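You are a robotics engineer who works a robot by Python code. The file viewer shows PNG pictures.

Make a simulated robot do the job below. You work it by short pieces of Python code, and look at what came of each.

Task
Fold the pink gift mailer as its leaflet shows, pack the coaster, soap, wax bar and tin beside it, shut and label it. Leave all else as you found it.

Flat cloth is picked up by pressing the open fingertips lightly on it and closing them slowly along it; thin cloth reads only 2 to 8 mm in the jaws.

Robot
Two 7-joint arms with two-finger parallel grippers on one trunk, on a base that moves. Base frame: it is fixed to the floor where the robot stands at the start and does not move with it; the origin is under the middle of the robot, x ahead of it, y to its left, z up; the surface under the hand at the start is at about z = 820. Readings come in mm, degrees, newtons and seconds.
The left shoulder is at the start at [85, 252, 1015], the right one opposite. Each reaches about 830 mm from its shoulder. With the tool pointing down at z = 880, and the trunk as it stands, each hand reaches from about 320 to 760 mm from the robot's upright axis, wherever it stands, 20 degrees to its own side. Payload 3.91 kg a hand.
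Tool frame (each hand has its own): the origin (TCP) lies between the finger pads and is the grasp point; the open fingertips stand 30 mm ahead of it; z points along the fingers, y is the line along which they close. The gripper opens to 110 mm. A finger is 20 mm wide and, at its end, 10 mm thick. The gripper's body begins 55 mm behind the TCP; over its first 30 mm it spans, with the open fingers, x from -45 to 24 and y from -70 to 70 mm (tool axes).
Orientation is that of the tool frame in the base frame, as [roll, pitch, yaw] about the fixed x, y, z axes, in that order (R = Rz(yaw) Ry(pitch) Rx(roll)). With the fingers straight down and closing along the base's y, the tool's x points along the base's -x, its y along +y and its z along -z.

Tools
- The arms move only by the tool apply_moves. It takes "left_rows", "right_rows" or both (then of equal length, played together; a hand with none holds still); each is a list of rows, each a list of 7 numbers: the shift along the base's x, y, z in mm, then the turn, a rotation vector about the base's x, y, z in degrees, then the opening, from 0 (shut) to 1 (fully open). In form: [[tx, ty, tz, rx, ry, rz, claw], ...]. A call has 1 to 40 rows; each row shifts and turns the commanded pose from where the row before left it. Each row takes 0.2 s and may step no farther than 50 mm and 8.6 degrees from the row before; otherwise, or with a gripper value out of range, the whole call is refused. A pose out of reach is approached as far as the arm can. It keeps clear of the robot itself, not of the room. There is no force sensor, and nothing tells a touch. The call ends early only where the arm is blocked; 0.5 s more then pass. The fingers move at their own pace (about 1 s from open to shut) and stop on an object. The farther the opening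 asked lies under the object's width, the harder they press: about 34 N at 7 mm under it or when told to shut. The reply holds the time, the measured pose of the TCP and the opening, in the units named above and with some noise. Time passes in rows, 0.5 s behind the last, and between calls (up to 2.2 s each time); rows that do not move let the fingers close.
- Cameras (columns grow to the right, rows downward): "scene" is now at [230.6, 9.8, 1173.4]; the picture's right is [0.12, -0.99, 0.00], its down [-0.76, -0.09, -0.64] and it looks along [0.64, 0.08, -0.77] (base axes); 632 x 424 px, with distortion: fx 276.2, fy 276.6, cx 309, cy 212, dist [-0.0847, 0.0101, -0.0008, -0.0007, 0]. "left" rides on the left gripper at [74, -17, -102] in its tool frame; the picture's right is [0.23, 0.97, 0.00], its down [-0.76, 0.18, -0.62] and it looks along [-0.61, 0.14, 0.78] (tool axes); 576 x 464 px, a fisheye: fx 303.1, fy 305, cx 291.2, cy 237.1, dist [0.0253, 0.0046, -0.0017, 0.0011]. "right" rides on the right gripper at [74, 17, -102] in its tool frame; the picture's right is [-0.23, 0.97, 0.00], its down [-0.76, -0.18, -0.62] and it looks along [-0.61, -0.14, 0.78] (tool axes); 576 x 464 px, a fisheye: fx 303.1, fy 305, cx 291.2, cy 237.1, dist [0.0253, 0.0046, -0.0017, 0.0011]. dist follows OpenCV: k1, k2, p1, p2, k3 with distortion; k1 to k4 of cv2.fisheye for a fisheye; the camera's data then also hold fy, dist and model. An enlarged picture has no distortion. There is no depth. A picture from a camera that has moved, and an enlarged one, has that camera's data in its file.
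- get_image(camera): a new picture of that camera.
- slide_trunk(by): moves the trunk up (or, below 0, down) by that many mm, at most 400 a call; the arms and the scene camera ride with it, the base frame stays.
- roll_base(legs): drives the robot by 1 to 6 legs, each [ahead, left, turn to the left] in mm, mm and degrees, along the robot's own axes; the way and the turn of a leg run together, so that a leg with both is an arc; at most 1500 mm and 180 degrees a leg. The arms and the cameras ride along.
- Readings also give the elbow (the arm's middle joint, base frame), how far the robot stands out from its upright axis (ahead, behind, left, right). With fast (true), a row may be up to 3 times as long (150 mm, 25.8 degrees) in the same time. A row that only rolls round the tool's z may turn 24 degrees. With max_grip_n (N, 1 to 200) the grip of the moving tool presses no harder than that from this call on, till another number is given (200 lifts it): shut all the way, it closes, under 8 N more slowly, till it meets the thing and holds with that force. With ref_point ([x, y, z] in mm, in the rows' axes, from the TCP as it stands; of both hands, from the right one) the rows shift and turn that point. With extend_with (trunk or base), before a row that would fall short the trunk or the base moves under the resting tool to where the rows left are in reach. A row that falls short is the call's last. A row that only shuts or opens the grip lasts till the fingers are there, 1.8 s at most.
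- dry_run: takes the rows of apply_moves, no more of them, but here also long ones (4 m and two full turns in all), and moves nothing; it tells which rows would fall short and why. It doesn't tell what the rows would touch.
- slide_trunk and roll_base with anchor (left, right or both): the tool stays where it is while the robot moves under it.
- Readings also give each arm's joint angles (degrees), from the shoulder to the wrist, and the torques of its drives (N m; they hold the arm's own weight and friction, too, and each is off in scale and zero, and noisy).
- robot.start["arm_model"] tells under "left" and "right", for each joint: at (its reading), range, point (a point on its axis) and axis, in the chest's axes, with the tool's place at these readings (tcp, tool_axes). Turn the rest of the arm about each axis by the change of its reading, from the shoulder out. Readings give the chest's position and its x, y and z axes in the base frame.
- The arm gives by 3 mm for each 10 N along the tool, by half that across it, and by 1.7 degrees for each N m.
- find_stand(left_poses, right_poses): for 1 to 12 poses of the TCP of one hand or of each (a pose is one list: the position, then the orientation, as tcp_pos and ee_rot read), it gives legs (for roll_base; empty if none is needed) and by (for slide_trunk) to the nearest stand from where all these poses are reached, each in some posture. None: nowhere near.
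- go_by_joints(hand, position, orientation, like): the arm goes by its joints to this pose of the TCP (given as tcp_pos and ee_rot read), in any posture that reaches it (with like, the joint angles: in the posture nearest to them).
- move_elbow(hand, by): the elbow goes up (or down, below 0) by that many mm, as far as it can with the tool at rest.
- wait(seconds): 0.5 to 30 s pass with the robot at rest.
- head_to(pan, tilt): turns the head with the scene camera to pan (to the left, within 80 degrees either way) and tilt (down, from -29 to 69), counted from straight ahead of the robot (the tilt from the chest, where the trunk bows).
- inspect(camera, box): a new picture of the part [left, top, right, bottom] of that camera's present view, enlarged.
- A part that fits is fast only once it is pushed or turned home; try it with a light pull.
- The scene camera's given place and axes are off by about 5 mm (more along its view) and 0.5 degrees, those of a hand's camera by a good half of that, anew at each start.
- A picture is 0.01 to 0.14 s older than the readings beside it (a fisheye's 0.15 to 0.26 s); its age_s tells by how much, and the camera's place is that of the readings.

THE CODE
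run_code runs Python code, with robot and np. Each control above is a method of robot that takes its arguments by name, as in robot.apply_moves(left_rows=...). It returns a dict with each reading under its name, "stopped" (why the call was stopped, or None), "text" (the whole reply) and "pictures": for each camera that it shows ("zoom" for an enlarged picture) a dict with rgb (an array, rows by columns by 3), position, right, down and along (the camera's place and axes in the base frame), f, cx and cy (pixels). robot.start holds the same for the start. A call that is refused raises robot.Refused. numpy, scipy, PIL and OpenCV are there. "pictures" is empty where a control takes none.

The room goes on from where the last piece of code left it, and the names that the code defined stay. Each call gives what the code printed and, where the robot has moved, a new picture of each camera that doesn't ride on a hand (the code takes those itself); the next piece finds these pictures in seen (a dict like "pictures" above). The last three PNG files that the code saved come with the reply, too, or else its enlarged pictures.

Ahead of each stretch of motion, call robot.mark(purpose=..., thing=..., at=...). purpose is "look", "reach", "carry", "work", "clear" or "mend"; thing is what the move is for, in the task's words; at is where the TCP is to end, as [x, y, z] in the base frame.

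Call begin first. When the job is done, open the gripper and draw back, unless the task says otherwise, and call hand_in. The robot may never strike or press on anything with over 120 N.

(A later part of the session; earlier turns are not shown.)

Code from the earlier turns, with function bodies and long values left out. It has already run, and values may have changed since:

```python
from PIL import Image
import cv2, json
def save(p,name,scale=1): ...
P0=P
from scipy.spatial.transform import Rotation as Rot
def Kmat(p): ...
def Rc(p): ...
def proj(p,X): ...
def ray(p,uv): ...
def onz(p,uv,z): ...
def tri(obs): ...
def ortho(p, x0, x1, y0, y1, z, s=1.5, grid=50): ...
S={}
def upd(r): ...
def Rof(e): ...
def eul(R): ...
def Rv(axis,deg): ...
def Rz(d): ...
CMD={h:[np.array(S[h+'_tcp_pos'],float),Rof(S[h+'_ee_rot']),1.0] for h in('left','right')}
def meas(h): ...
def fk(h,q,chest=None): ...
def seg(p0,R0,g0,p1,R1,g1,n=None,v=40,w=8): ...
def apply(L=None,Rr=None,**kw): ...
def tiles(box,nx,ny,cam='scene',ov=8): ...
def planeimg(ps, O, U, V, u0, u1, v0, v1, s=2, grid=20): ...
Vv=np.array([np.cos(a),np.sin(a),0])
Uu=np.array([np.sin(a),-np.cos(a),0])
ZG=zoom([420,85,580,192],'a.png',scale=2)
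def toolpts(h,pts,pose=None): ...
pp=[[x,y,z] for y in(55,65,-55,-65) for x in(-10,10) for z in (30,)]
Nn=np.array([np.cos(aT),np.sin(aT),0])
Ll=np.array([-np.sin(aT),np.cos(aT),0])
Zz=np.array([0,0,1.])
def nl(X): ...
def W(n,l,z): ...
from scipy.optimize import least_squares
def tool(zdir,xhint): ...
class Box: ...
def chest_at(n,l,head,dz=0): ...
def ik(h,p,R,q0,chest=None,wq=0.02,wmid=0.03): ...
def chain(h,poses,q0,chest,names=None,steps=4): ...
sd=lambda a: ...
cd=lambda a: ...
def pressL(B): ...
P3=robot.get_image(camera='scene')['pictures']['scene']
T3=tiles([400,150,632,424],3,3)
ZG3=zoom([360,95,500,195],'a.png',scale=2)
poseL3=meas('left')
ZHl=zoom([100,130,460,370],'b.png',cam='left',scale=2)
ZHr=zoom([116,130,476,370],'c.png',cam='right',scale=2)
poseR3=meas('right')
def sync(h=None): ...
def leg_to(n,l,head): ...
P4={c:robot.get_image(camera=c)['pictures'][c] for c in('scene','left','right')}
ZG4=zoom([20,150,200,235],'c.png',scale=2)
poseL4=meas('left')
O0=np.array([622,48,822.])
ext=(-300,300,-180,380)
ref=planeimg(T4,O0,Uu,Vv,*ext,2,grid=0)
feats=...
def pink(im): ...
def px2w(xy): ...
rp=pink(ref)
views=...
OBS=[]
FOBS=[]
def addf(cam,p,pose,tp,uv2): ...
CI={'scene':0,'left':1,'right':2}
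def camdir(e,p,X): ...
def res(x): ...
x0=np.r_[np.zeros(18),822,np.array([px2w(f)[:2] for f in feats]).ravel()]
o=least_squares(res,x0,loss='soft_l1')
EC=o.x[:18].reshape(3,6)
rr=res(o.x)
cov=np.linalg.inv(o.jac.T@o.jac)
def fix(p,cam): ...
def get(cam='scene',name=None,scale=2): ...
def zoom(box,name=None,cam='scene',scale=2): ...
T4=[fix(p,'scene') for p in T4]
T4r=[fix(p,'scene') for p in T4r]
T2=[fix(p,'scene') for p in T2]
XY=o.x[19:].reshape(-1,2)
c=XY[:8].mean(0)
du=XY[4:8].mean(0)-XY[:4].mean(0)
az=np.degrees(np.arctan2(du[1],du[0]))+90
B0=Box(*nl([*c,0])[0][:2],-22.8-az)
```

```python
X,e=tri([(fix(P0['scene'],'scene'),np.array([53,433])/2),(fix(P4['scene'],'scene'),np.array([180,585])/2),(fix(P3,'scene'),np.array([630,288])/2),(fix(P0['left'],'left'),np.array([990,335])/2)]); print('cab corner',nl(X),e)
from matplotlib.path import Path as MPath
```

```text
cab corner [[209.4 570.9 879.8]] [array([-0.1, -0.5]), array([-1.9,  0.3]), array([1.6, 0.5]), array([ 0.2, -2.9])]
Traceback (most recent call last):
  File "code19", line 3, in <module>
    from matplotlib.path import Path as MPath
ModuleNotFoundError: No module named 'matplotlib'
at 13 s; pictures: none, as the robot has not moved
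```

```python
def mir(P,su=1,sv=1): return [(u*su,v*sv) for u,v in P]
EAR=[(101,72.5),(161,72.5),(165,76),(165,130),(140,143),(101,146)]
DUST=[(93,151),(105,153),(120,160),(135,171),(150,188),(162.5,206),(162.5,251),(93,276)]
PAN={'base':(None,None,None,[(-103,-69),(103,-69),(103,69),(-103,69)]),
 'F':('base',(0,-69),(-1,0),[(-101,-69),(101,-69),(101,-148),(11,-148),(8,-140),(0,-137),(-8,-140),(-11,-148),(-101,-148)]),
 'K':('base',(0,69),(1,0),[(-101,69),(101,69),(101,148),(-101,148)]),
 'lid':('K',(0,148.5),(1,0),[(-93,148.5),(93,148.5),(93,283.5),(-93,283.5)]),
 'tuck':('lid',(0,283.5),(1,0),[(-88,283.5),(88,283.5),(88,334),(85,345),(77,353),(66,356),(-66,356),(-77,353),(-85,345),(-88,334)])}
for s,nm in((1,'R'),(-1,'L')):
    PAN['eF'+nm]=('F',(101*s,0),(0,-s),mir(EAR,s,-1)); PAN['eK'+nm]=('K',(101*s,0),(0,-s),mir(EAR,s,1))
    PAN['d'+nm]=('lid',(93*s,0),(0,-s),mir(DUST,s))
    PAN['o'+nm]=('base',(103*s,0),(0,-s),mir([(103,-70.5),(183,-70.5),(183,70.5),(103,70.5)],s))
    PAN['r'+nm]=('o'+nm,(183*s,0),(0,-s),mir([(183,-66.5),(189,-66.5),(189,66.5),(183,66.5)],s))
    PAN['i'+nm]=('r'+nm,(189*s,0),(0,-s),mir([(189,-66),(266,-63.5),(266,-50),(269,-48),(269,-24),(266,-22),(266,22),(269,24),(269,48),(266,50),(266,63.5),(189,66)],s))
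def panT(A):
    T={'base':(np.eye(3),np.zeros(3))}
    for k,(par,pt,ax,poly) in PAN.items():
        if par is None: continue
        R0,t0=T[par]; Rk=Rv([*ax,0],A.get(k,0)) if A.get(k,0) else np.eye(3); p=np.array([*pt,-0.9])
        T[k]=(R0@Rk,R0@(p-Rk@p)+t0)
    return T
def panpoly(B,A,z=0):
    T=panT(A); return {k:B.p(np.c_[np.array(PAN[k][3],float),np.full(len(PAN[k][3]),z)]@T[k][0].T+T[k][1]) for k in PAN}
def panpt(B,A,k,uvz): R,t=panT(A)[k]; return B.p(R@np.array(uvz,float)+t)
def boxpts(lo,hi,st=5):
    ax=[np.linspace(a,b,max(2,int(np.ceil((b-a)/st))+1)) for a,b in zip(lo,hi)]
    G=np.stack(np.meshgrid(*ax,indexing='ij'),-1).reshape(-1,3)
    on=np.zeros(len(G),bool)
    for i in range(3): on|=(G[:,i]==ax[i][0])|(G[:,i]==ax[i][-1])
    return G[on]
def sph(c,r,n=260):
    i=np.arange(n)+.5; ph=np.arccos(1-2*i/n); th=np.pi*(1+5**.5)*i
    return np.array(c)+r*np.c_[np.cos(th)*np.sin(ph),np.sin(th)*np.sin(ph),np.cos(ph)]
_cyl=np.array([[42*np.cos(a),42*np.sin(a),z] for a in np.linspace(0,2*np.pi,30) for z in np.arange(-150,-99,8)])
_body=np.r_[boxpts((-24,-58,-105),(24,58,-55),6),boxpts((-45,-25,-105),(-24,25,-60),7)]
def handpts(h,w):
    f=np.r_[boxpts((-10,w/2,8),(10,w/2+10,30),3),boxpts((-10,w/2,-38),(10,w/2+14,8),4),boxpts((-12,w/2,-58),(12,w/2+15,-38),5)]
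    sy=-1 if h=='left' else 1
    return {'f+':f,'f-':f*[1,-1,1],'body':_body,'cam':np.r_[sph((82,19*sy,-113),30),sph((55,10*sy,-130),14,40)],'wrist':np.r_[_cyl,sph((0,0,-190),62,500)]}
def polydist(P,poly):
    poly=np.array(poly,float); a=poly; b=np.roll(poly,-1,0); d=b-a
    t=np.clip(((P[:,None]-a)*d).sum(2)/(d*d).sum(1),0,1); dist=np.linalg.norm(P[:,None]-(a+t[...,None]*d),axis=2).min(1)
    cr=((a[:,1]>P[:,None,1])!=(b[:,1]>P[:,None,1]))&(P[:,None,0]<d[:,0]*(P[:,None,1]-a[:,1])/np.where(d[:,1]==0,1e-9,d[:,1])+a[:,0])
    return np.where(cr.sum(1)%2==1,0,dist)
OBST={'table':((402,-372,795),(999,542,820.3)),'apron':((425,-350,745),(980,520,795)),'cab':((205,560,0),(950,1500,895)),'disp':((585,-345,820),(725,-195,897)),'leaflet':((770,-350,820),(980,-20,1130))}
def clear(h,p,R,w,B,A,lim=8,other=None):
    T=panT(A); out={}
    for part,Q in handpts(h,w).items():
        X=p+Q@R.T; Xb=B.inv(X)
        for k in PAN:
            L=(Xb-T[k][1])@T[k][0]; dz=np.abs(L[:,2]+0.9)-0.9; m=dz<lim
            if m.any():
                d=np.hypot(polydist(L[m,:2],PAN[k][3]),np.maximum(dz[m],0)).min()
                if d<lim: out[part+':'+k]=round(float(d),1)
        Xn=np.c_[X@Nn,X@Ll,X[:,2]]
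        for k,(lo,hi) in OBST.items():
            q=np.maximum(np.array(lo)-Xn,Xn-np.array(hi)); d=(np.linalg.norm(np.maximum(q,0),axis=1)+np.minimum(q.max(1),0)).min()
            if d<lim: out[part+':'+k]=round(float(d),1)
        if other is not None:
            from scipy.spatial import cKDTree
            for p2,Q2 in handpts(other[0],other[3]).items():
                d=cKDTree(other[1]+Q2@other[2].T).query(X,distance_upper_bound=25)[0].min()
                if d<25: out[part+':other '+p2]=round(float(d),1)
    return out
def overlay(p,B,A,name,scale=2,hands=(),keys=None):
    im=np.ascontiguousarray(np.array(Image.fromarray(np.asarray(p['rgb']).astype(np.uint8)).resize((p['rgb'].shape[1]*scale,p['rgb'].shape[0]*scale),Image.LANCZOS)))
    for k,P in panpoly(B,A).items():
        if keys and k not in keys: continue
        Q=np.concatenate([np.linspace(a,b,6) for a,b in zip(P,np.roll(P,-1,0))])
        uv=(proj(p,Q)+0.5)*scale-0.5
        if np.abs(uv).max()<2e4: cv2.polylines(im,[np.round(uv*8).astype(np.int32)],True,(0,255,255),1,cv2.LINE_AA,3)
    for h in hands:
        w=S[h+'_gripper_width']
        for q in (proj(p,toolpts(h,[[x,s*w/2,30] for x in(-10,10) for s in(1,-1)]))+0.5)*scale-0.5: cv2.circle(im,tuple(np.round(q).astype(int).tolist()),2,(255,0,0),-1)
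    Image.fromarray(im).save(name)
# path: list of (p,R,g,v,blend) ; v=mm per row on the leg that ends here ; blend=corner radius at this point
def densify(start,wps,wmax=8.0):
    P=[np.array(start[0],float)];Rs=[start[1]];G=[start[2]];Tt=[0.]
    for wp in wps:
        p,R,g,v=wp[:4]; p=np.array(p,float); rv=Rot.from_matrix(R@Rs[-1].T).as_rotvec()
        t=max(np.linalg.norm(p-P[-1])/v,np.degrees(np.linalg.norm(rv))/(wp[4] if len(wp)>4 else wmax),abs(g-G[-1])/0.2,1e-3)
        P.append(p);Rs.append(R);G.append(g);Tt.append(Tt[-1]+t)
    return np.array(P),Rs,np.array(G),np.array(Tt)
from scipy.spatial.transform import Slerp
def plan(h,wps,n=None,smooth=1.0,start=None,ease=True):
    st=start or CMD[h]; P,Rs,G,Tt=densify(st,wps); sl=Slerp(Tt,Rot.from_matrix(np.array(Rs)))
    Tend=Tt[-1]; hw=smooth*0.9
    N=max(1,int(np.ceil(Tend+2*hw-1e-6))) if n is None else n
    ts=np.linspace(-hw,Tend+hw,N+1); out=[]
    for t in ts[1:]:
        tt=np.clip(t+np.linspace(-hw,hw,9),0,Tend)
        p=np.array([np.interp(tt,Tt,P[:,i]).mean() for i in range(3)]); R=sl(tt).mean().as_matrix(); g=np.interp(tt,Tt,G).mean()
        out.append((p,R,float(np.clip(g,0,1))))
    return out
def torows(h,poses,start=None):
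    p0,R0,_=start or CMD[h]; rows=[]
    for p,R,g in poses:
        rows.append([float(x) for x in list(p-p0)+list(Rot.from_matrix(R@R0.T).as_rotvec(degrees=True))+[g]]); p0,R0=p,R
    return rows
def pad(h,poses,n): return list(poses)+[poses[-1] if len(poses) else tuple(CMD[h])]*(n-len(poses))
def go(L=None,Rr=None,dry=False,**kw):
    n=max(len(L or []),len(Rr or []))
    rl=torows('left',pad('left',L,n)) if L else None; rr=torows('right',pad('right',Rr,n)) if Rr else None
    if dry:
        a={}
        if rl: a['left_rows']=rl[:40]
        if rr: a['right_rows']=rr[:40]
        t=robot.dry_run(**a)['text']; print(n,'rows:',t); return t
    for i in range(0,n,40):
        r=apply(rl[i:i+40] if rl else None,rr[i:i+40] if rr else None,**kw)
        if r['stopped']: print(r['text']); break
    return r
def mark(purpose,thing,at): robot.mark(purpose=purpose,thing=thing,at=[round(float(x),1) for x in at])
def simik(h,poses,every=3,q0=None):
    q=np.array(S[h+'_joint angles'] if q0 is None else q0,float)
    for i,(p,R,g) in enumerate(poses):
        q,ep,er,el,wr=ik(h,p,R,q)
        if i%every==0 or i==len(poses)-1 or ep>1: print(i,q.round(0),'err %.1f %.1f'%(ep,er),'elbow',nl(el)[0].round(0),'wrist',nl(wr)[0].round(0))
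    return q
def pressL(B,dz=0,tilt=30,u=-20,v=0):
    R=B.R@tool((0,sd(tilt),-cd(tilt)),(0,-1,0)); c=B.p(u,v,dz)
    return c-R@np.array([10,0,30]),R
B1=Box(458,365,88)
keyB=[B0,Box(528,292,38),Box(503,318,52),Box(478,346,68),B1]
for B in keyB:
    Pn=np.concatenate([nl(P) for P in panpoly(B,{}).values()]); m=Pn[:,1].argmin()
    print(B,'l max',Pn[:,1].max(),'l min',Pn[m,:2],clear('left',*pressL(B),110,B,{},lim=25))
```

```text
Box(549.3,274.2,25.60,822.0) l max 541.5 l min [491.7   6.9] {'f+:base': 0.0, 'f+:oL': 18.0, 'f+:table': 1.7, 'f-:base': 0.0, 'f-:table': 1.7}
Box(528.0,292.0,38.00,822.0) l max 540.7 l min [625.7   9.4] {'f+:base': 0.0, 'f+:oL': 18.0, 'f+:table': 1.7, 'f-:base': 0.0, 'f-:table': 1.7}
Box(503.0,318.0,52.00,822.0) l max 531.8 l min [659.7  -7.6] {'f+:base': 0.0, 'f+:oL': 18.0, 'f+:table': 1.7, 'f-:base': 0.0, 'f-:table': 1.7}
Box(478.0,346.0,68.00,822.0) l max 531.0 l min [538.8 -10.1] {'f+:base': 0.0, 'f+:oL': 18.0, 'f+:table': 1.7, 'f-:base': 0.0, 'f-:table': 1.7}
Box(458.0,365.0,88.00,822.0) l max 516.4 l min [404.5   6.9] {'f+:base': 0.0, 'f+:oL': 18.0, 'f+:table': 1.7, 'f-:base': 0.0, 'f-:table': 1.7}
at 13 s; pictures: none, as the robot has not moved
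```

```python
OBST['cab']=((205,566,0),(950,1500,882))
p1,R1=pressL(B0,45); p2,R2=pressL(B0,6)
pl=plan('left',[(p1,R1,1,45),(p2,R2,1,15)])
go(L=pl,dry=True); q=simik('left',pl)
drag=plan('left',[(*pressL(B,-3.5),1,12,4.5) for B in keyB[1:]],start=(*pressL(B0,-3.5),1))
simik('left',drag,q0=q)
mark("reach","pink gift mailer, base panel",pressL(B0,-3.5)[0])
r=go(L=pl)
print(S['left_joint torques'], S['chest position'])
```

```text
12 rows: every row is in reach
0 [118.  54. -81. 118.  95. -98.  64.] err 0.0 0.0 elbow [ 144.  717. 1152.] wrist [ 299.  455. 1200.]
3 [116.  41. -88. 104.  82. -83.  53.] err 0.0 0.0 elbow [ 193.  664. 1142.] wrist [ 360.  405. 1152.]
6 [109.  27. -88.  82.  70. -68.  37.] err 0.0 0.0 elbow [ 231.  592. 1106.] wrist [ 431.  357. 1093.]
9 [103.  18. -85.  66.  65. -58.  27.] err 0.0 0.0 elbow [ 240.  543. 1070.] wrist [ 467.  336. 1039.]
11 [101.  18. -84.  65.  63. -57.  26.] err 0.0 0.0 elbow [ 238.  540. 1057.] wrist [ 467.  336. 1024.]
0 [ 99.  18. -83.  65.  63. -57.  24.] err 0.0 0.0 elbow [ 235.  542. 1050.] wrist [ 466.  340. 1014.]
3 [ 97.  23. -79.  70.  69. -57.   7.] err 0.0 0.0 elbow [ 224.  571. 1042.] wrist [ 460.  374. 1014.]
6 [ 95.  28. -76.  72.  77. -58. -12.] err 0.0 0.0 elbow [ 212.  597. 1036.] wrist [ 457.  411. 1014.]
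9 [ 93.  31. -72.  73.  84. -62. -30.] err 0.0 0.0 elbow [ 202.  613. 1031.] wrist [ 458.  442. 1014.]
12 [ 92.  31. -70.  70.  90. -68. -48.] err 0.0 0.0 elbow [ 201.  614. 1029.] wrist [ 467.  459. 1014.]
15 [ 92.  31. -69.  67.  94. -72. -59.] err 0.0 0.0 elbow [ 202.  612. 1030.] wrist [ 474.  467. 1014.]
left tcp [622.5  56.8 859. ] rot [180.0, 30.0, 131.9] w 110.2 err [-0.9 -1.1  0. ] 0.3 q [99.9, 17.4, -83.0, 64.4, 62.8, -57.6, 25.5]
right tcp [  44.3 -328.8  964. ] rot [-179.7, 10.1, 127.4] w 109.9 err [-0.2  0.2  0.3] 0.0 q [108.4, 108.0, -82.6, 131.3, 83.6, -82.7, 53.9]
[20.94, -0.93, 6.91, 2.12, -0.37, 0.63, 0.05] [-7.4, 235.4, 1153.9]
at 16 s; pictures: scene
```

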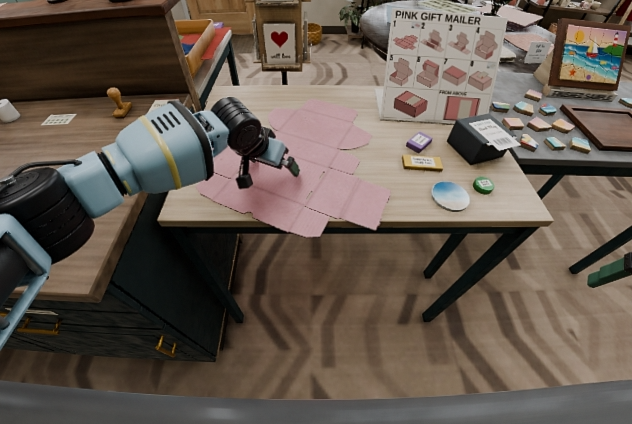

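```python
def force(h,tau0):
    q=S[h+'_joint angles']; p,R,pts,ax=fk(h,q); tip=p+30*R[:,2]
    J=np.array([np.cross(a,(tip-c)/1000) for a,c in zip(ax,pts)]); d=np.array(S[h+'_joint torques'])-np.array(tau0)
    F=np.linalg.lstsq(J,d,rcond=None)[0]; return F.round(1),(d-J@F).round(2)
tauL0=list(S['left_joint torques'])
Pl5=get('left')
r=go(L=plan('left',[(*pressL(B0,-3.5),1,6)],smooth=0.5))
print(force('left',tauL0),S['left_joint torques'])
z=zoom([200,110,340,215]); overlay(z,B0,{},'a.png',hands=['left'])
overlay(get('left'),B0,{},'b.png',hands=['left'])
```

```text
left tcp [623.6  56.6 854.2] rot [-179.9, 30.3, 131.9] w 110.1 err [ 0.2 -1.3  4.7] 0.4 q [99.2, 17.3, -83.0, 64.0, 62.3, -56.8, 25.4]
right tcp [  44.4 -329.3  964.3] rot [-179.8, 10.1, 127.4] w 109.9 err [-0.1 -0.3  0.6] 0.1 q [108.3, 108.0, -82.7, 131.3, 83.6, -82.7, 53.9]
(array([ 0.8, -0.5, -8.1]), array([-0.4 ,  0.25,  0.63,  0.2 , -0.06,  0.24, -0.02])) [15.64, -0.23, 4.83, 1.37, -0.21, 0.2, 0.03]
at 17 s; pictures: scene, a.png, b.png
```

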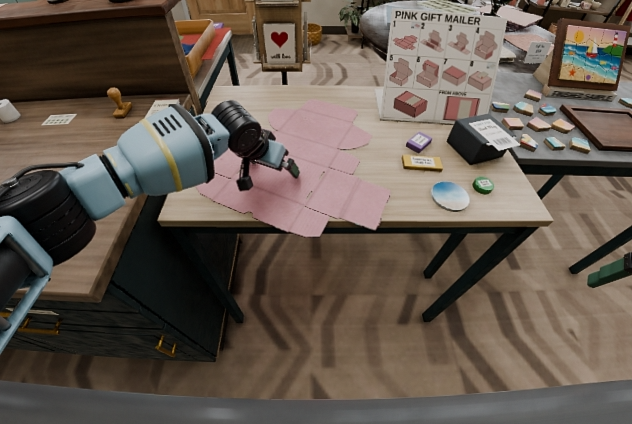

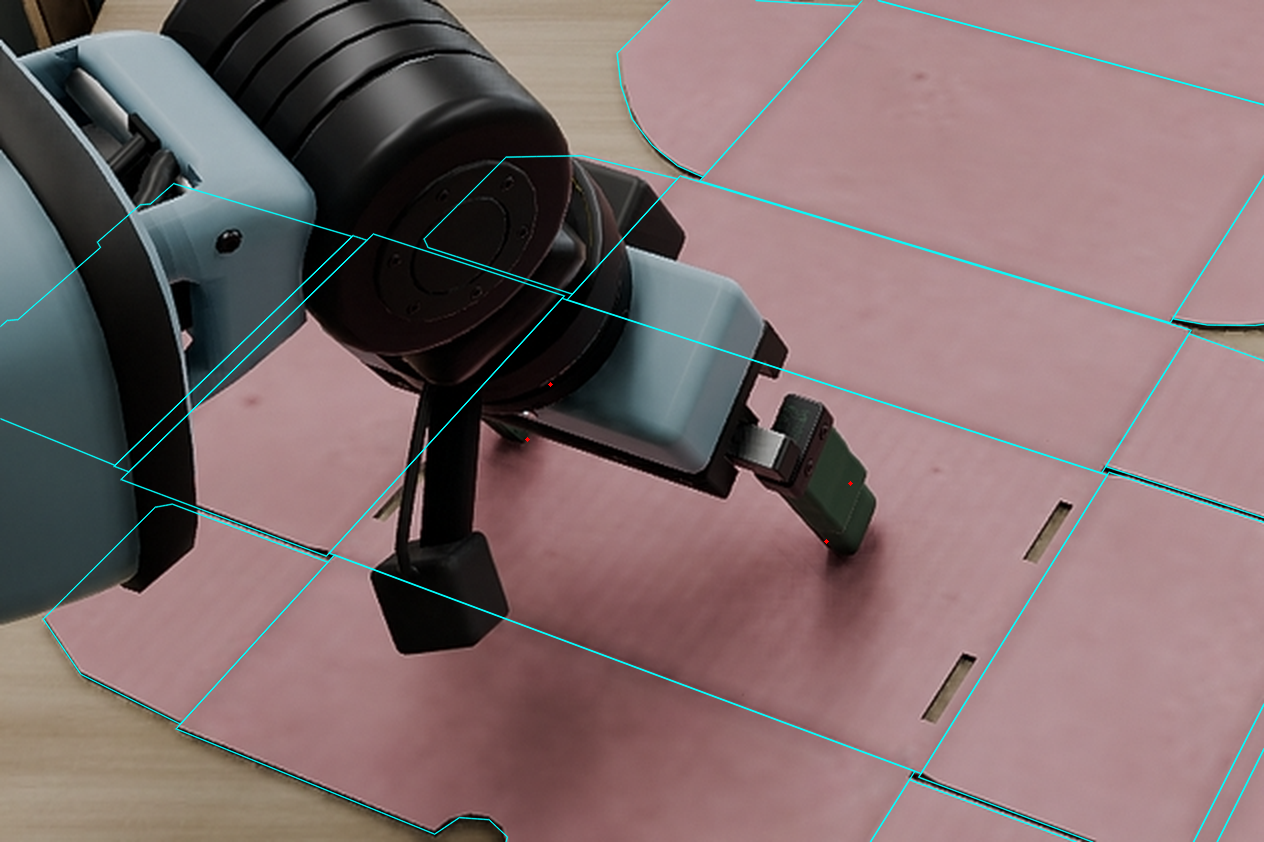

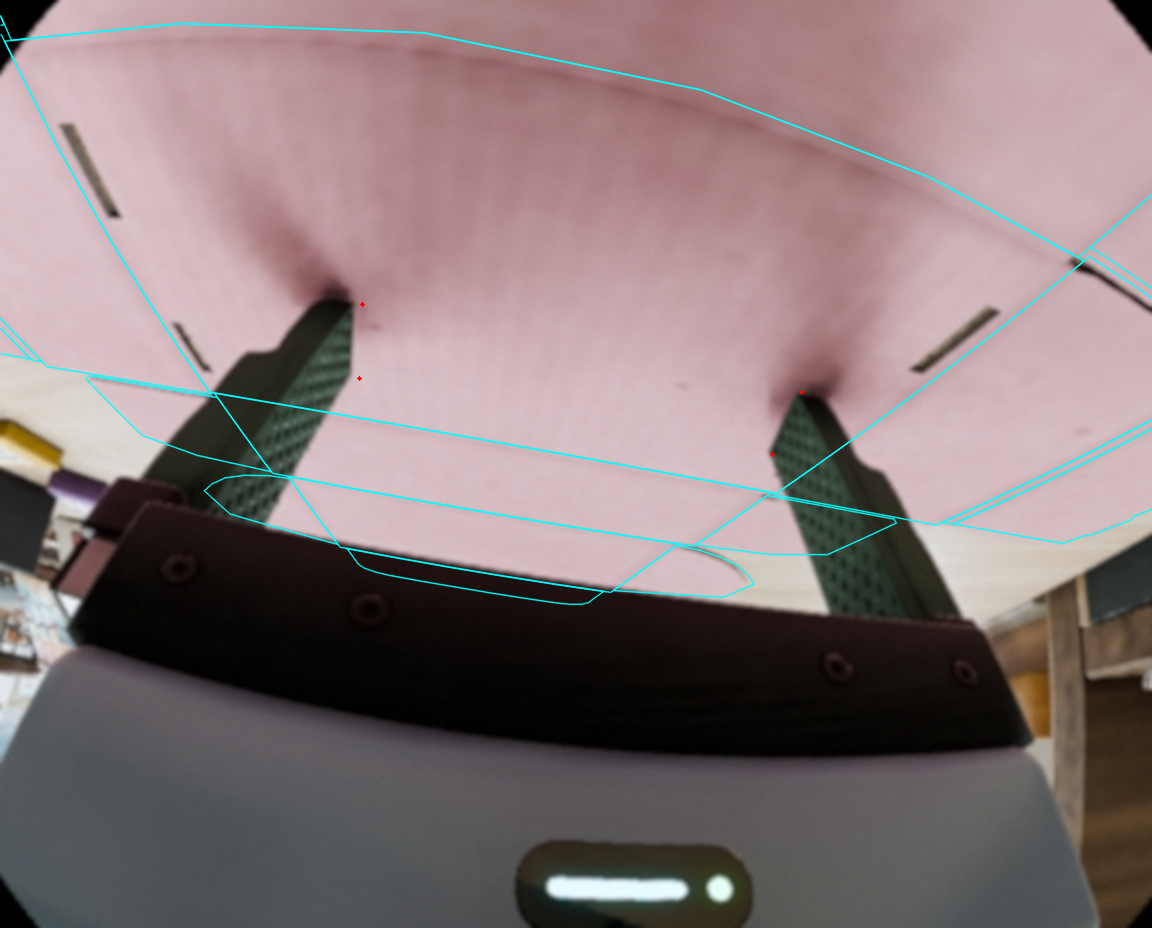

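```python
mark("work","pink gift mailer: swing its back wall over the table edge",pressL(B1,-3.5)[0])
r=go(L=plan('left',[(*pressL(keyB[1],-3.5),1,12,4.5)],smooth=0.7))
print(force('left',tauL0))
z=zoom([170,90,420,257]); overlay(z,keyB[1],{},'a.png',hands=['left'])
```

```text
left tcp [614.9  78.6 853.8] rot [-180.0, 30.7, 119.6] w 110.1 err [ 0.6 -1.3  4.3] 0.8 q [99.3, 23.1, -83.3, 69.1, 70.3, -54.2, 10.2]
right tcp [  44.6 -329.5  964.2] rot [-179.8, 10.1, 127.4] w 109.9 err [ 0.1 -0.5  0.5] 0.1 q [108.5, 108.1, -82.4, 131.4, 83.8, -82.9, 53.8]
(array([-2. ,  1.6, -6.1]), array([-0.2 ,  0.04,  0.34, -0.04,  0.05, -0.03, -0.34]))
at 19 s; pictures: scene, a.png
```

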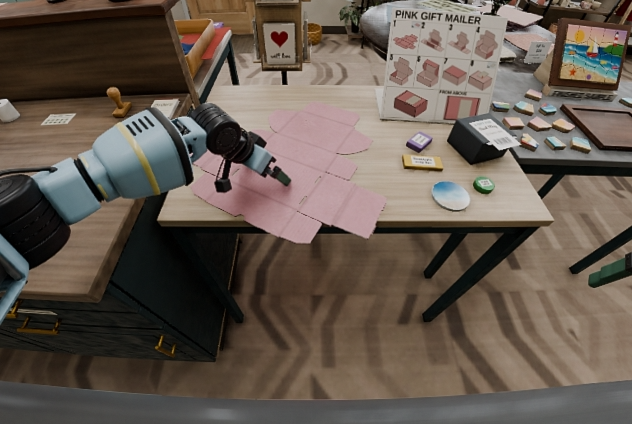

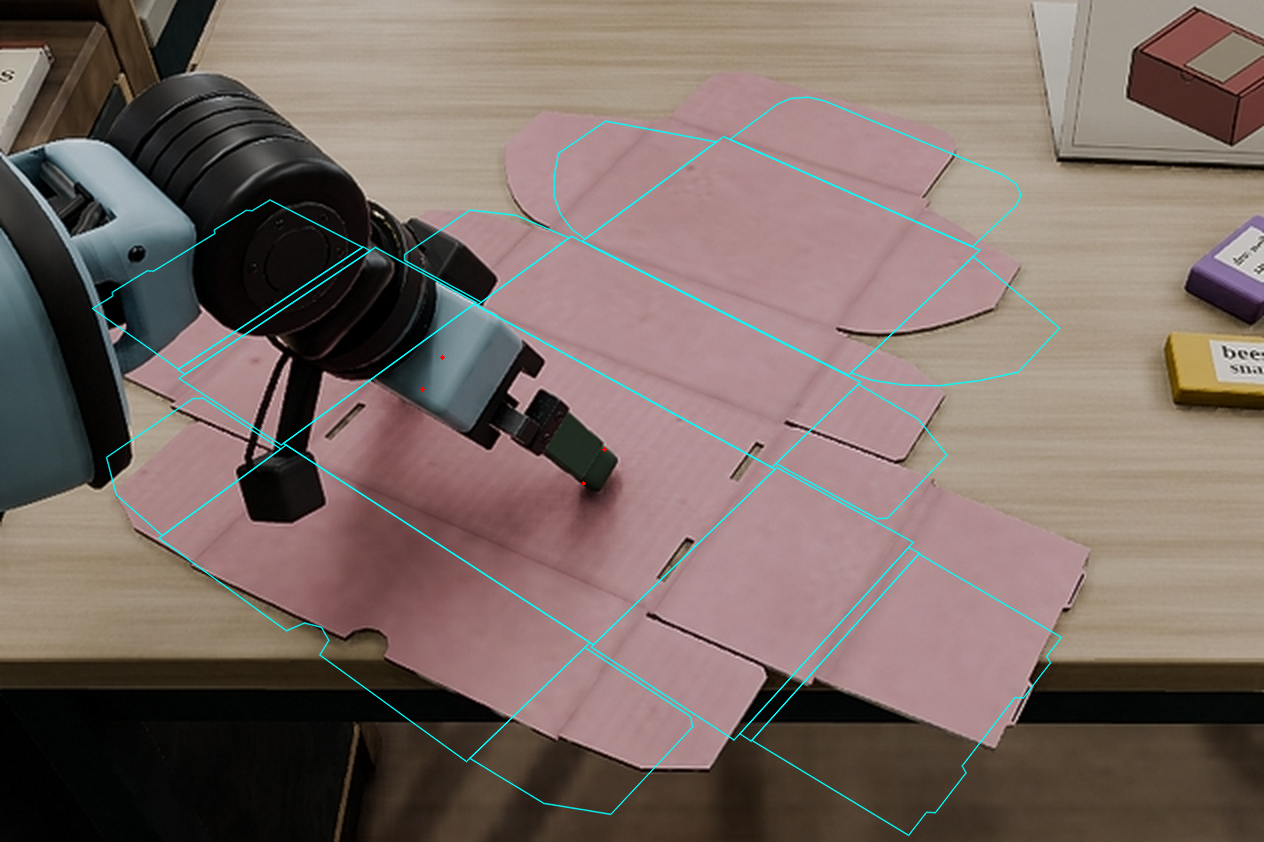

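```python
REFEXT=(-290,290,-170,380)
REF=pink(planeimg(T4,B0.O,B0.U,B0.V,*REFEXT,2,grid=0))
FE_BASE=[(-96.8,50),(-96.8,22.5),(-96.8,-22.5),(-96.8,-50),(96.8,50),(96.8,22.5),(96.8,-22.5),(96.8,-50)]
FE_ALL=FE_BASE+[(-93,150),(94,149),(-102,-70),(102,-70),(-101,71),(102,71),(0,-140),(-182,-70),(183,-71),(164,73),(164,129),(164,-131),(-164,-130),(101,-147),(162,250),(162,206),(-162,251),(93,282),(164,-73),(-164,74),(266,63),(266,-63),(-266,63),(-266,-63),(-162,206)]
def fitflat(ps,B,fe=FE_ALL,s0=50,it=3,thr=0.75,h=20):
    for k in range(it):
        pk=pink(planeimg(ps,B.O,B.U,B.V,*REFEXT,2,grid=0)); s=s0 if k==0 else 14; A=[];Bb=[]
        for u,v in fe:
            x=int(round((u-REFEXT[0])*2)); y=int(round((REFEXT[3]-v)*2)); ss=min(s,x-h,pk.shape[1]-1-x-h,pk.shape[0]-1-y-h,y-h)
            m=cv2.matchTemplate(pk[y-h-ss:y+h+ss+1,x-h-ss:x+h+ss+1],REF[y-h:y+h+1,x-h:x+h+1],cv2.TM_CCOEFF_NORMED); _,mx,_,(j,i)=cv2.minMaxLoc(m)
            if mx>thr: A.append((u,v)); Bb.append((u+(j-ss)/2,v-(i-ss)/2))
        A=np.array(A);Bb=np.array(Bb)
        def f(x): return (A@Rz(x[2])[:2,:2].T+x[:2]-Bb).ravel()
        o=least_squares(f,[0,0,0],loss='cauchy',f_scale=1.0); x=o.x
        c=nl(B.p(x[0],x[1],0))[0]; B=Box(c[0],c[1],B.phi-x[2],B.z); rs=np.linalg.norm(f(x).reshape(-1,2),axis=1)
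    print(B,'n',len(A),'inl',(rs<1.5).sum(),'med',np.median(rs).round(2)); return B
Bn=fitflat(z,Box(533,288,29))
print('fingers in blank frame',Bn.inv(toolpts('left',[[10,60,30],[10,-60,30]])).round(1))
overlay(z,Bn,{},'a.png')
```

```text
Box(537.5,284.5,28.53,822.0) n 24 inl 18 med 1.0
fingers in blank frame [[-80.7   2.6   0.9]
 [ 37.8 -16.3   0.9]]
at 19 s; pictures: a.png
```

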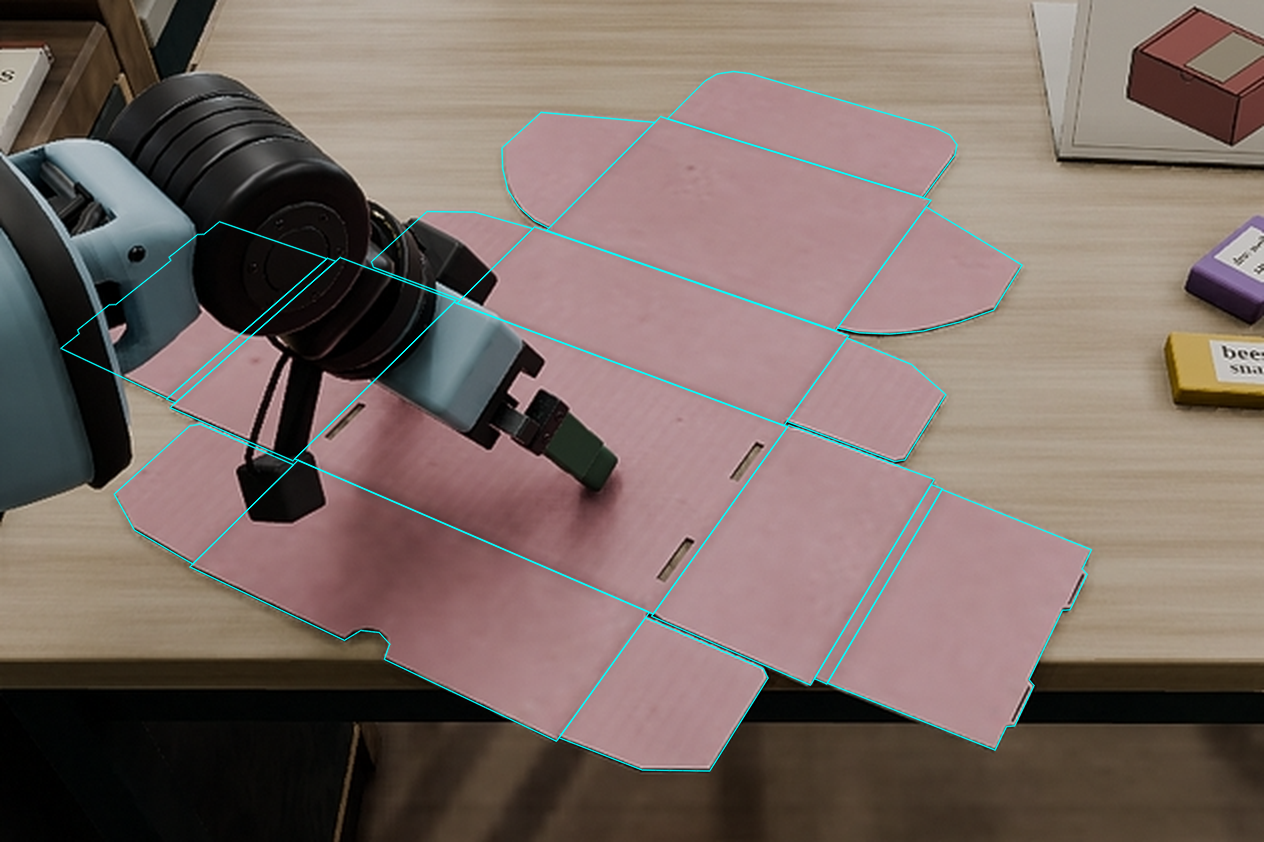

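```python
ZC=823.0
def dirw(az,tilt): # az: from the table normal, + to the left ; tilt from straight down
    return (Nn*cd(az)+Ll*sd(az))*sd(tilt)-Zz*cd(tilt)
def toolw(az,tilt,roll=0):
    return tool(dirw(az,tilt),dirw(az,tilt-90))@Rz(roll)
def pressR(B,dz,uv=(35,138),az=25,tilt=42):
    R=toolw(az,tilt); c=B.p(*uv,0); c[2]=ZC+dz
    return c-R@np.array([10,0,30]),R
relL=(Bn.inv(CMD['left'][0]),Bn.R.T@CMD['left'][1])
def rideL(B,dz=0): return B.p(relL[0])+Zz*dz,B.R@relL[1]
keyB=[Bn,Box(522,297,40),Box(501,320,53),Box(478,346,68),B1]
for B in keyB:
    Pn=np.concatenate([nl(P) for P in panpoly(B,{}).values()]); m=Pn[:,1].argmin()
    print(B,'l max',Pn[:,1].max(),'l min',Pn[m,:2],clear('right',*pressR(B,0),0,B,{},lim=20,other=('left',*rideL(B),110)))
pa,Ra=pressR(Bn,50); pb,Rb=pressR(Bn,4)
pr=plan('right',[(W(420,-40,950),toolw(12,32),0.3,48),(pa,Ra,0,48),(pb,Rb,0,18)],smooth=1.5)
go(Rr=pr,dry=True); q=simik('right',pr)
print([clear('right',p,R,g*110,Bn,{},lim=20) for p,R,g in pr])
```

```text
Box(537.5,284.5,28.53,822.0) l max 548.5 l min [466.2  20.5] {'f+:K': 1.0, 'f+:lid': 9.3, 'f+:table': 2.7, 'f-:K': 1.0, 'f-:lid': 2.7, 'f-:table': 2.7}
Box(522.0,297.0,40.00,822.0) l max 541.6 l min [731.6  10.1] {'f+:K': 1.0, 'f+:lid': 10.0, 'f+:table': 2.7, 'f-:K': 1.0, 'f-:lid': 1.8, 'f-:table': 2.7}
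Box(501.0,320.0,53.00,822.0) l max 530.8 l min [651.9  -8.3] {'f+:K': 1.0, 'f+:lid': 10.5, 'f+:table': 2.7, 'f-:K': 1.0, 'f-:lid': 1.2, 'f-:table': 2.7}
Box(478.0,346.0,68.00,822.0) l max 531.0 l min [538.8 -10.1] {'f+:K': 1.0, 'f+:lid': 10.5, 'f+:table': 2.7, 'f-:K': 1.0, 'f-:lid': 1.1, 'f-:table': 2.7}
Box(458.0,365.0,88.00,822.0) l max 516.4 l min [404.5   6.9] {'f+:K': 1.0, 'f+:lid': 10.2, 'f+:table': 2.7, 'f-:K': 1.0, 'f-:lid': 1.6, 'f-:table': 2.7}
20 rows: every row is in reach
0 [105. 107. -80. 132.  83. -82.  54.] err 0.0 0.0 elbow [-146. -364. 1161.] wrist [ 145. -262. 1150.]
3 [100.  91. -75. 132.  76. -79.  58.] err 0.0 0.0 elbow [ -55. -371. 1144.] wrist [ 197. -193. 1140.]
6 [100.  70. -75. 124.  65. -76.  55.] err 0.0 0.0 elbow [  59. -340. 1112.] wrist [ 268. -113. 1124.]
9 [101.  50. -77. 108.  58. -69.  46.] err 0.0 0.0 elbow [ 150. -274. 1087.] wrist [ 346.  -36. 1102.]
12 [101.  29. -78.  82.  54. -61.  37.] err 0.0 0.0 elbow [ 216. -174. 1068.] wrist [ 431.   48. 1073.]
15 [101.   6. -76.  45.  59. -48.  18.] err 0.0 0.0 elbow [ 245.  -45. 1061.] wrist [ 505.  119. 1039.]
18 [ 98.  -1. -74.  30.  61. -41.   8.] err 0.0 0.0 elbow [ 240.   -2. 1050.] wrist [ 515.  129. 1001.]
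19 [ 98.  -2. -73.  30.  61. -41.   8.] err 0.0 0.0 elbow [2.390e+02 1.000e+00 1.049e+03] wrist [515. 129. 997.]
[{}, {}, {}, {}, {}, {}, {}, {}, {}, {}, {}, {}, {}, {}, {}, {}, {}, {'f+:K': 17.7, 'f+:table': 19.4, 'f-:K': 17.7, 'f-:lid': 17.9, 'f-:table': 19.4}, {'f+:K': 8.7, 'f+:lid': 13.6, 'f+:table': 10.4, 'f-:K': 8.7, 'f-:lid': 9.0, 'f-:table': 10.4}, {'f+:K': 5.0, 'f+:lid': 11.5, 'f+:table': 6.7, 'f-:K': 5.0, 'f-:lid': 5.6, 'f-:table': 6.7}]
at 19 s; pictures: scene
```

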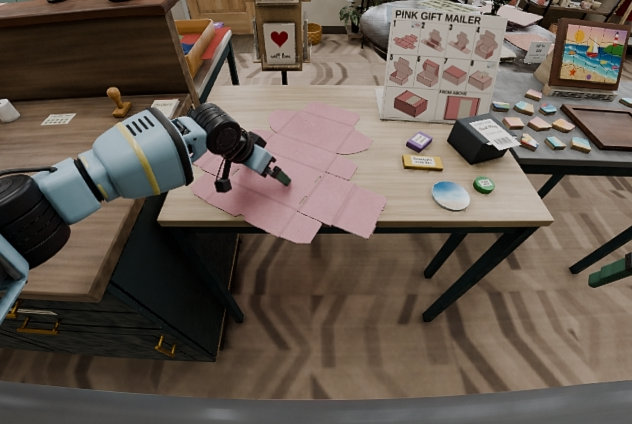

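```python
UVR=(42,132)
pa,Ra=pressR(Bn,50,UVR); pb,Rb=pressR(Bn,3,UVR)
pr=plan('right',[(W(420,-40,950),toolw(12,32),0.3,48),(pa,Ra,0,48),(pb,Rb,0,18)],smooth=1.5)
mark("reach","pink gift mailer, back wall",pressR(Bn,-3,UVR)[0])
r=go(Rr=pr); tauR0=list(S['right_joint torques'])
r=go(Rr=plan('right',[(*pressR(Bn,-3.5,UVR),0,6)],smooth=0.5),L=plan('left',[(*rideL(Bn,1.0),1,6)],smooth=0.5))
print(force('right',tauR0),force('left',tauL0))
```

```text
left tcp [614.7  78.8 853.8] rot [180.0, 30.5, 119.5] w 110.1 err [ 0.4 -1.1  4.3] 0.6 q [99.3, 23.1, -83.3, 69.1, 70.4, -54.4, 10.1]
right tcp [642.3 -76.4 856.9] rot [-179.9, 41.9, -178.1] w 0.0 err [-0.5 -0.6  1.9] 0.4 q [99.9, 2.2, -82.5, 36.8, 64.4, -40.1, 15.3]
left tcp [614.6  79.  853.9] rot [-179.9, 30.4, 119.6] w 110.1 err [ 0.3 -0.9  3.4] 0.5 q [99.3, 23.1, -83.3, 69.1, 70.4, -54.4, 10.1]
right tcp [642.6 -75.  851.9] rot [-179.9, 41.9, -178.0] w 0.0 err [-0.2  0.8  3.4] 0.3 q [99.5, 2.0, -82.5, 36.3, 64.3, -39.6, 15.1]
(array([ 7.1, -0.2, -6.5]), array([ 0.08, -0.29,  0.13, -0.49,  0.17, -0.34, -0.05])) (array([-1.9,  3.6, -3.3]), array([-0.74,  0.29,  1.15,  0.04,  0.2 ,  0.23, -0.25]))
at 23 s; pictures: scene
```

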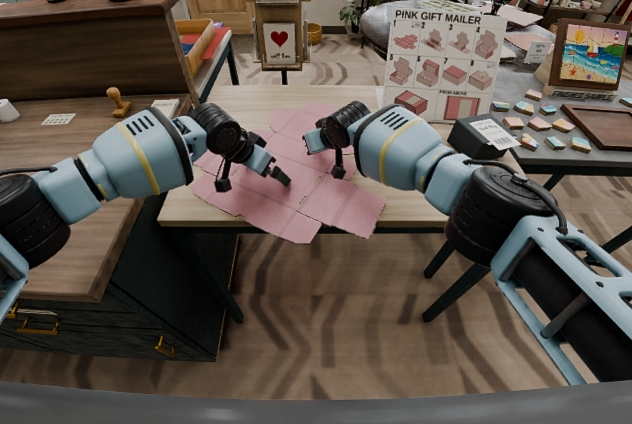

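```python
def boxpath(keys,n,smooth=0.12):
    K=np.array([[b.n,b.l,b.phi] for b in keys]); t=np.r_[0,np.cumsum(np.linalg.norm(np.diff(K,axis=0)*[1,1,3],axis=1))]; t/=t[-1]; out=[]
    for s in np.linspace(-smooth,1+smooth,n+1)[1:]:
        ss=np.clip(s+np.linspace(-smooth,smooth,9),0,1); out.append(Box(*[np.interp(ss,t,K[:,i]).mean() for i in range(3)]))
    return out
bp=boxpath(keyB[:3],9)
mark("work","pink gift mailer: swing its back wall over the table edge",rideL(B1)[0])
r=go(L=[(*rideL(B,0.5),1) for B in bp],Rr=[(*pressR(B,-4.5,UVR),0) for B in bp])
z=zoom([170,90,420,257]); Bm=fitflat(z,keyB[2]); overlay(z,Bm,{},'a.png',hands=['left','right'])
print('fingers',Bm.inv(toolpts('left',[[10,60,30],[10,-60,30]])).round(1),Bm.inv(toolpts('right',[[10,0,30]])).round(1))
```

```text
left tcp [603.7 119.6 853.2] rot [-180.0, 30.3, 94.9] w 110.2 err [-0.6 -1.3  3.2] 0.3 q [97.0, 29.0, -78.5, 69.4, 87.0, -58.2, -27.1]
right tcp [566.8 -38.3 851.9] rot [-179.6, 42.4, -177.9] w 0.0 err [ 1.9 -0.4  4.4] 0.6 q [98.9, 17.1, -89.3, 73.6, 45.4, -47.8, 46.3]
Box(495.5,318.0,51.09,822.0) n 4 inl 1 med 5.97
fingers [[-85.5   6.9   0.3]
 [ 32.2 -16.5   0.3]] [[ 39.  133.6   1. ]]
at 25 s; pictures: scene, a.png
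```

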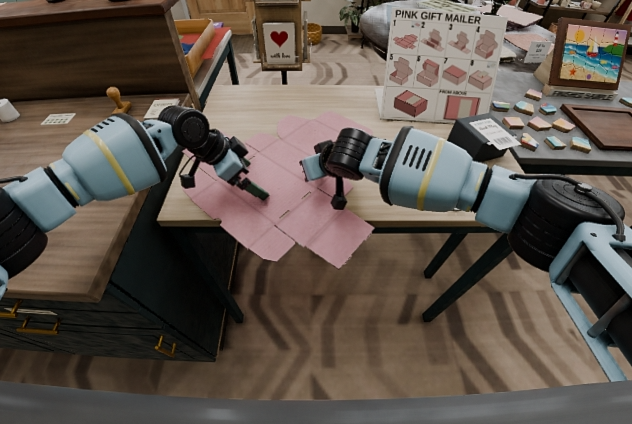

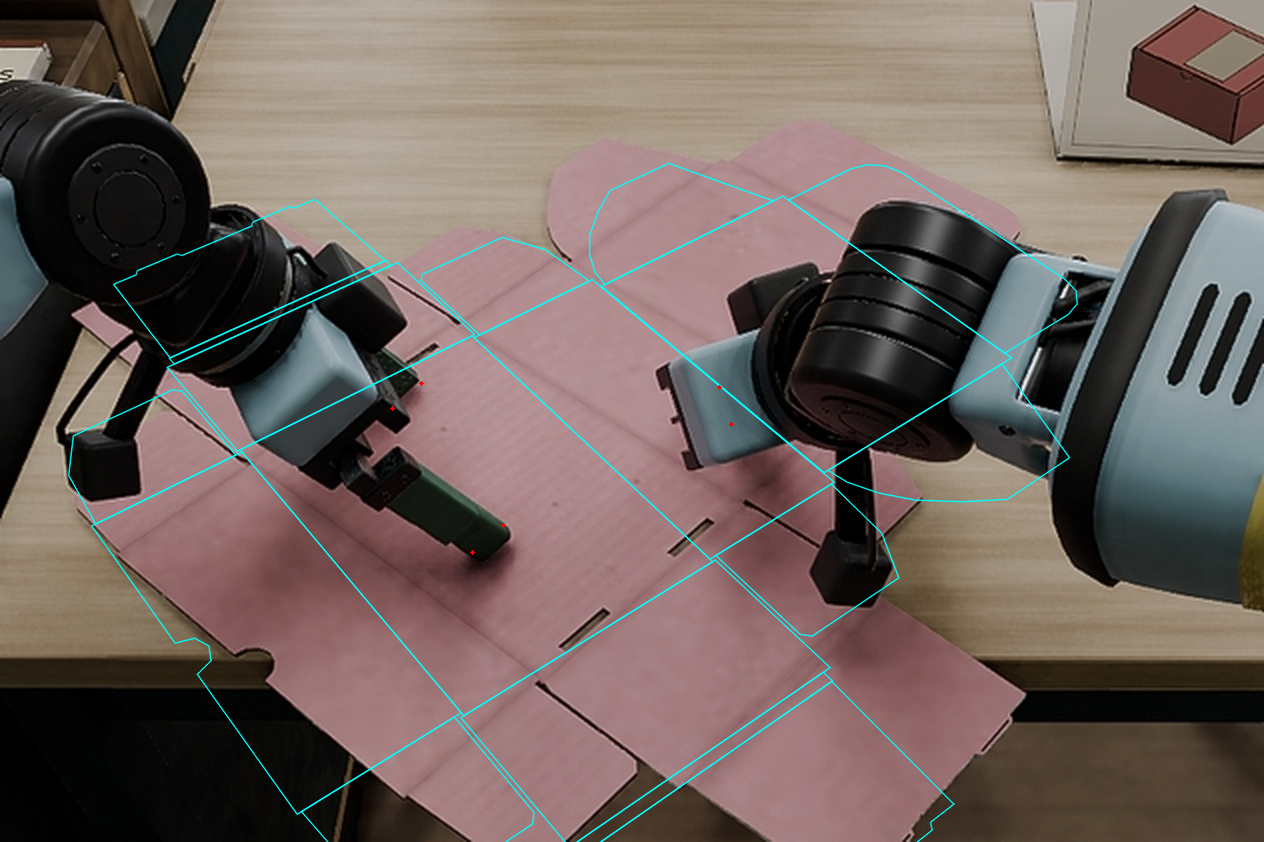

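```python
Bm=fitflat(z,Box(510,305,39)); overlay(z,Bm,{},'a.png',hands=['left','right'])
print('fingers',Bm.inv(toolpts('left',[[10,60,30],[10,-60,30]])).round(1),Bm.inv(toolpts('right',[[10,0,30]])).round(1))
print(S['left_joint torques'],S['right_joint torques'])
Pn=np.concatenate([nl(P) for P in panpoly(Bm,{}).values()]); print(Pn[:,1].max())
overlay(get('left'),Bm,{},'b.png',hands=['left']); overlay(get('right'),Bm,{},'c.png',hands=['right'])
```

```text
Box(508.9,306.9,40.68,822.0) n 19 inl 9 med 1.72
fingers [[-82.5   4.8   0.3]
 [ 29.1 -39.4   0.3]] [[ 62.8 107.    1. ]]
[15.13, 1.35, 4.54, 0.93, -0.39, -0.3, -0.07] [16.59, -0.73, 5.12, 1.89, 0.33, 0.01, -0.28]
550.0
at 25 s; pictures: a.png, b.png, c.png
```

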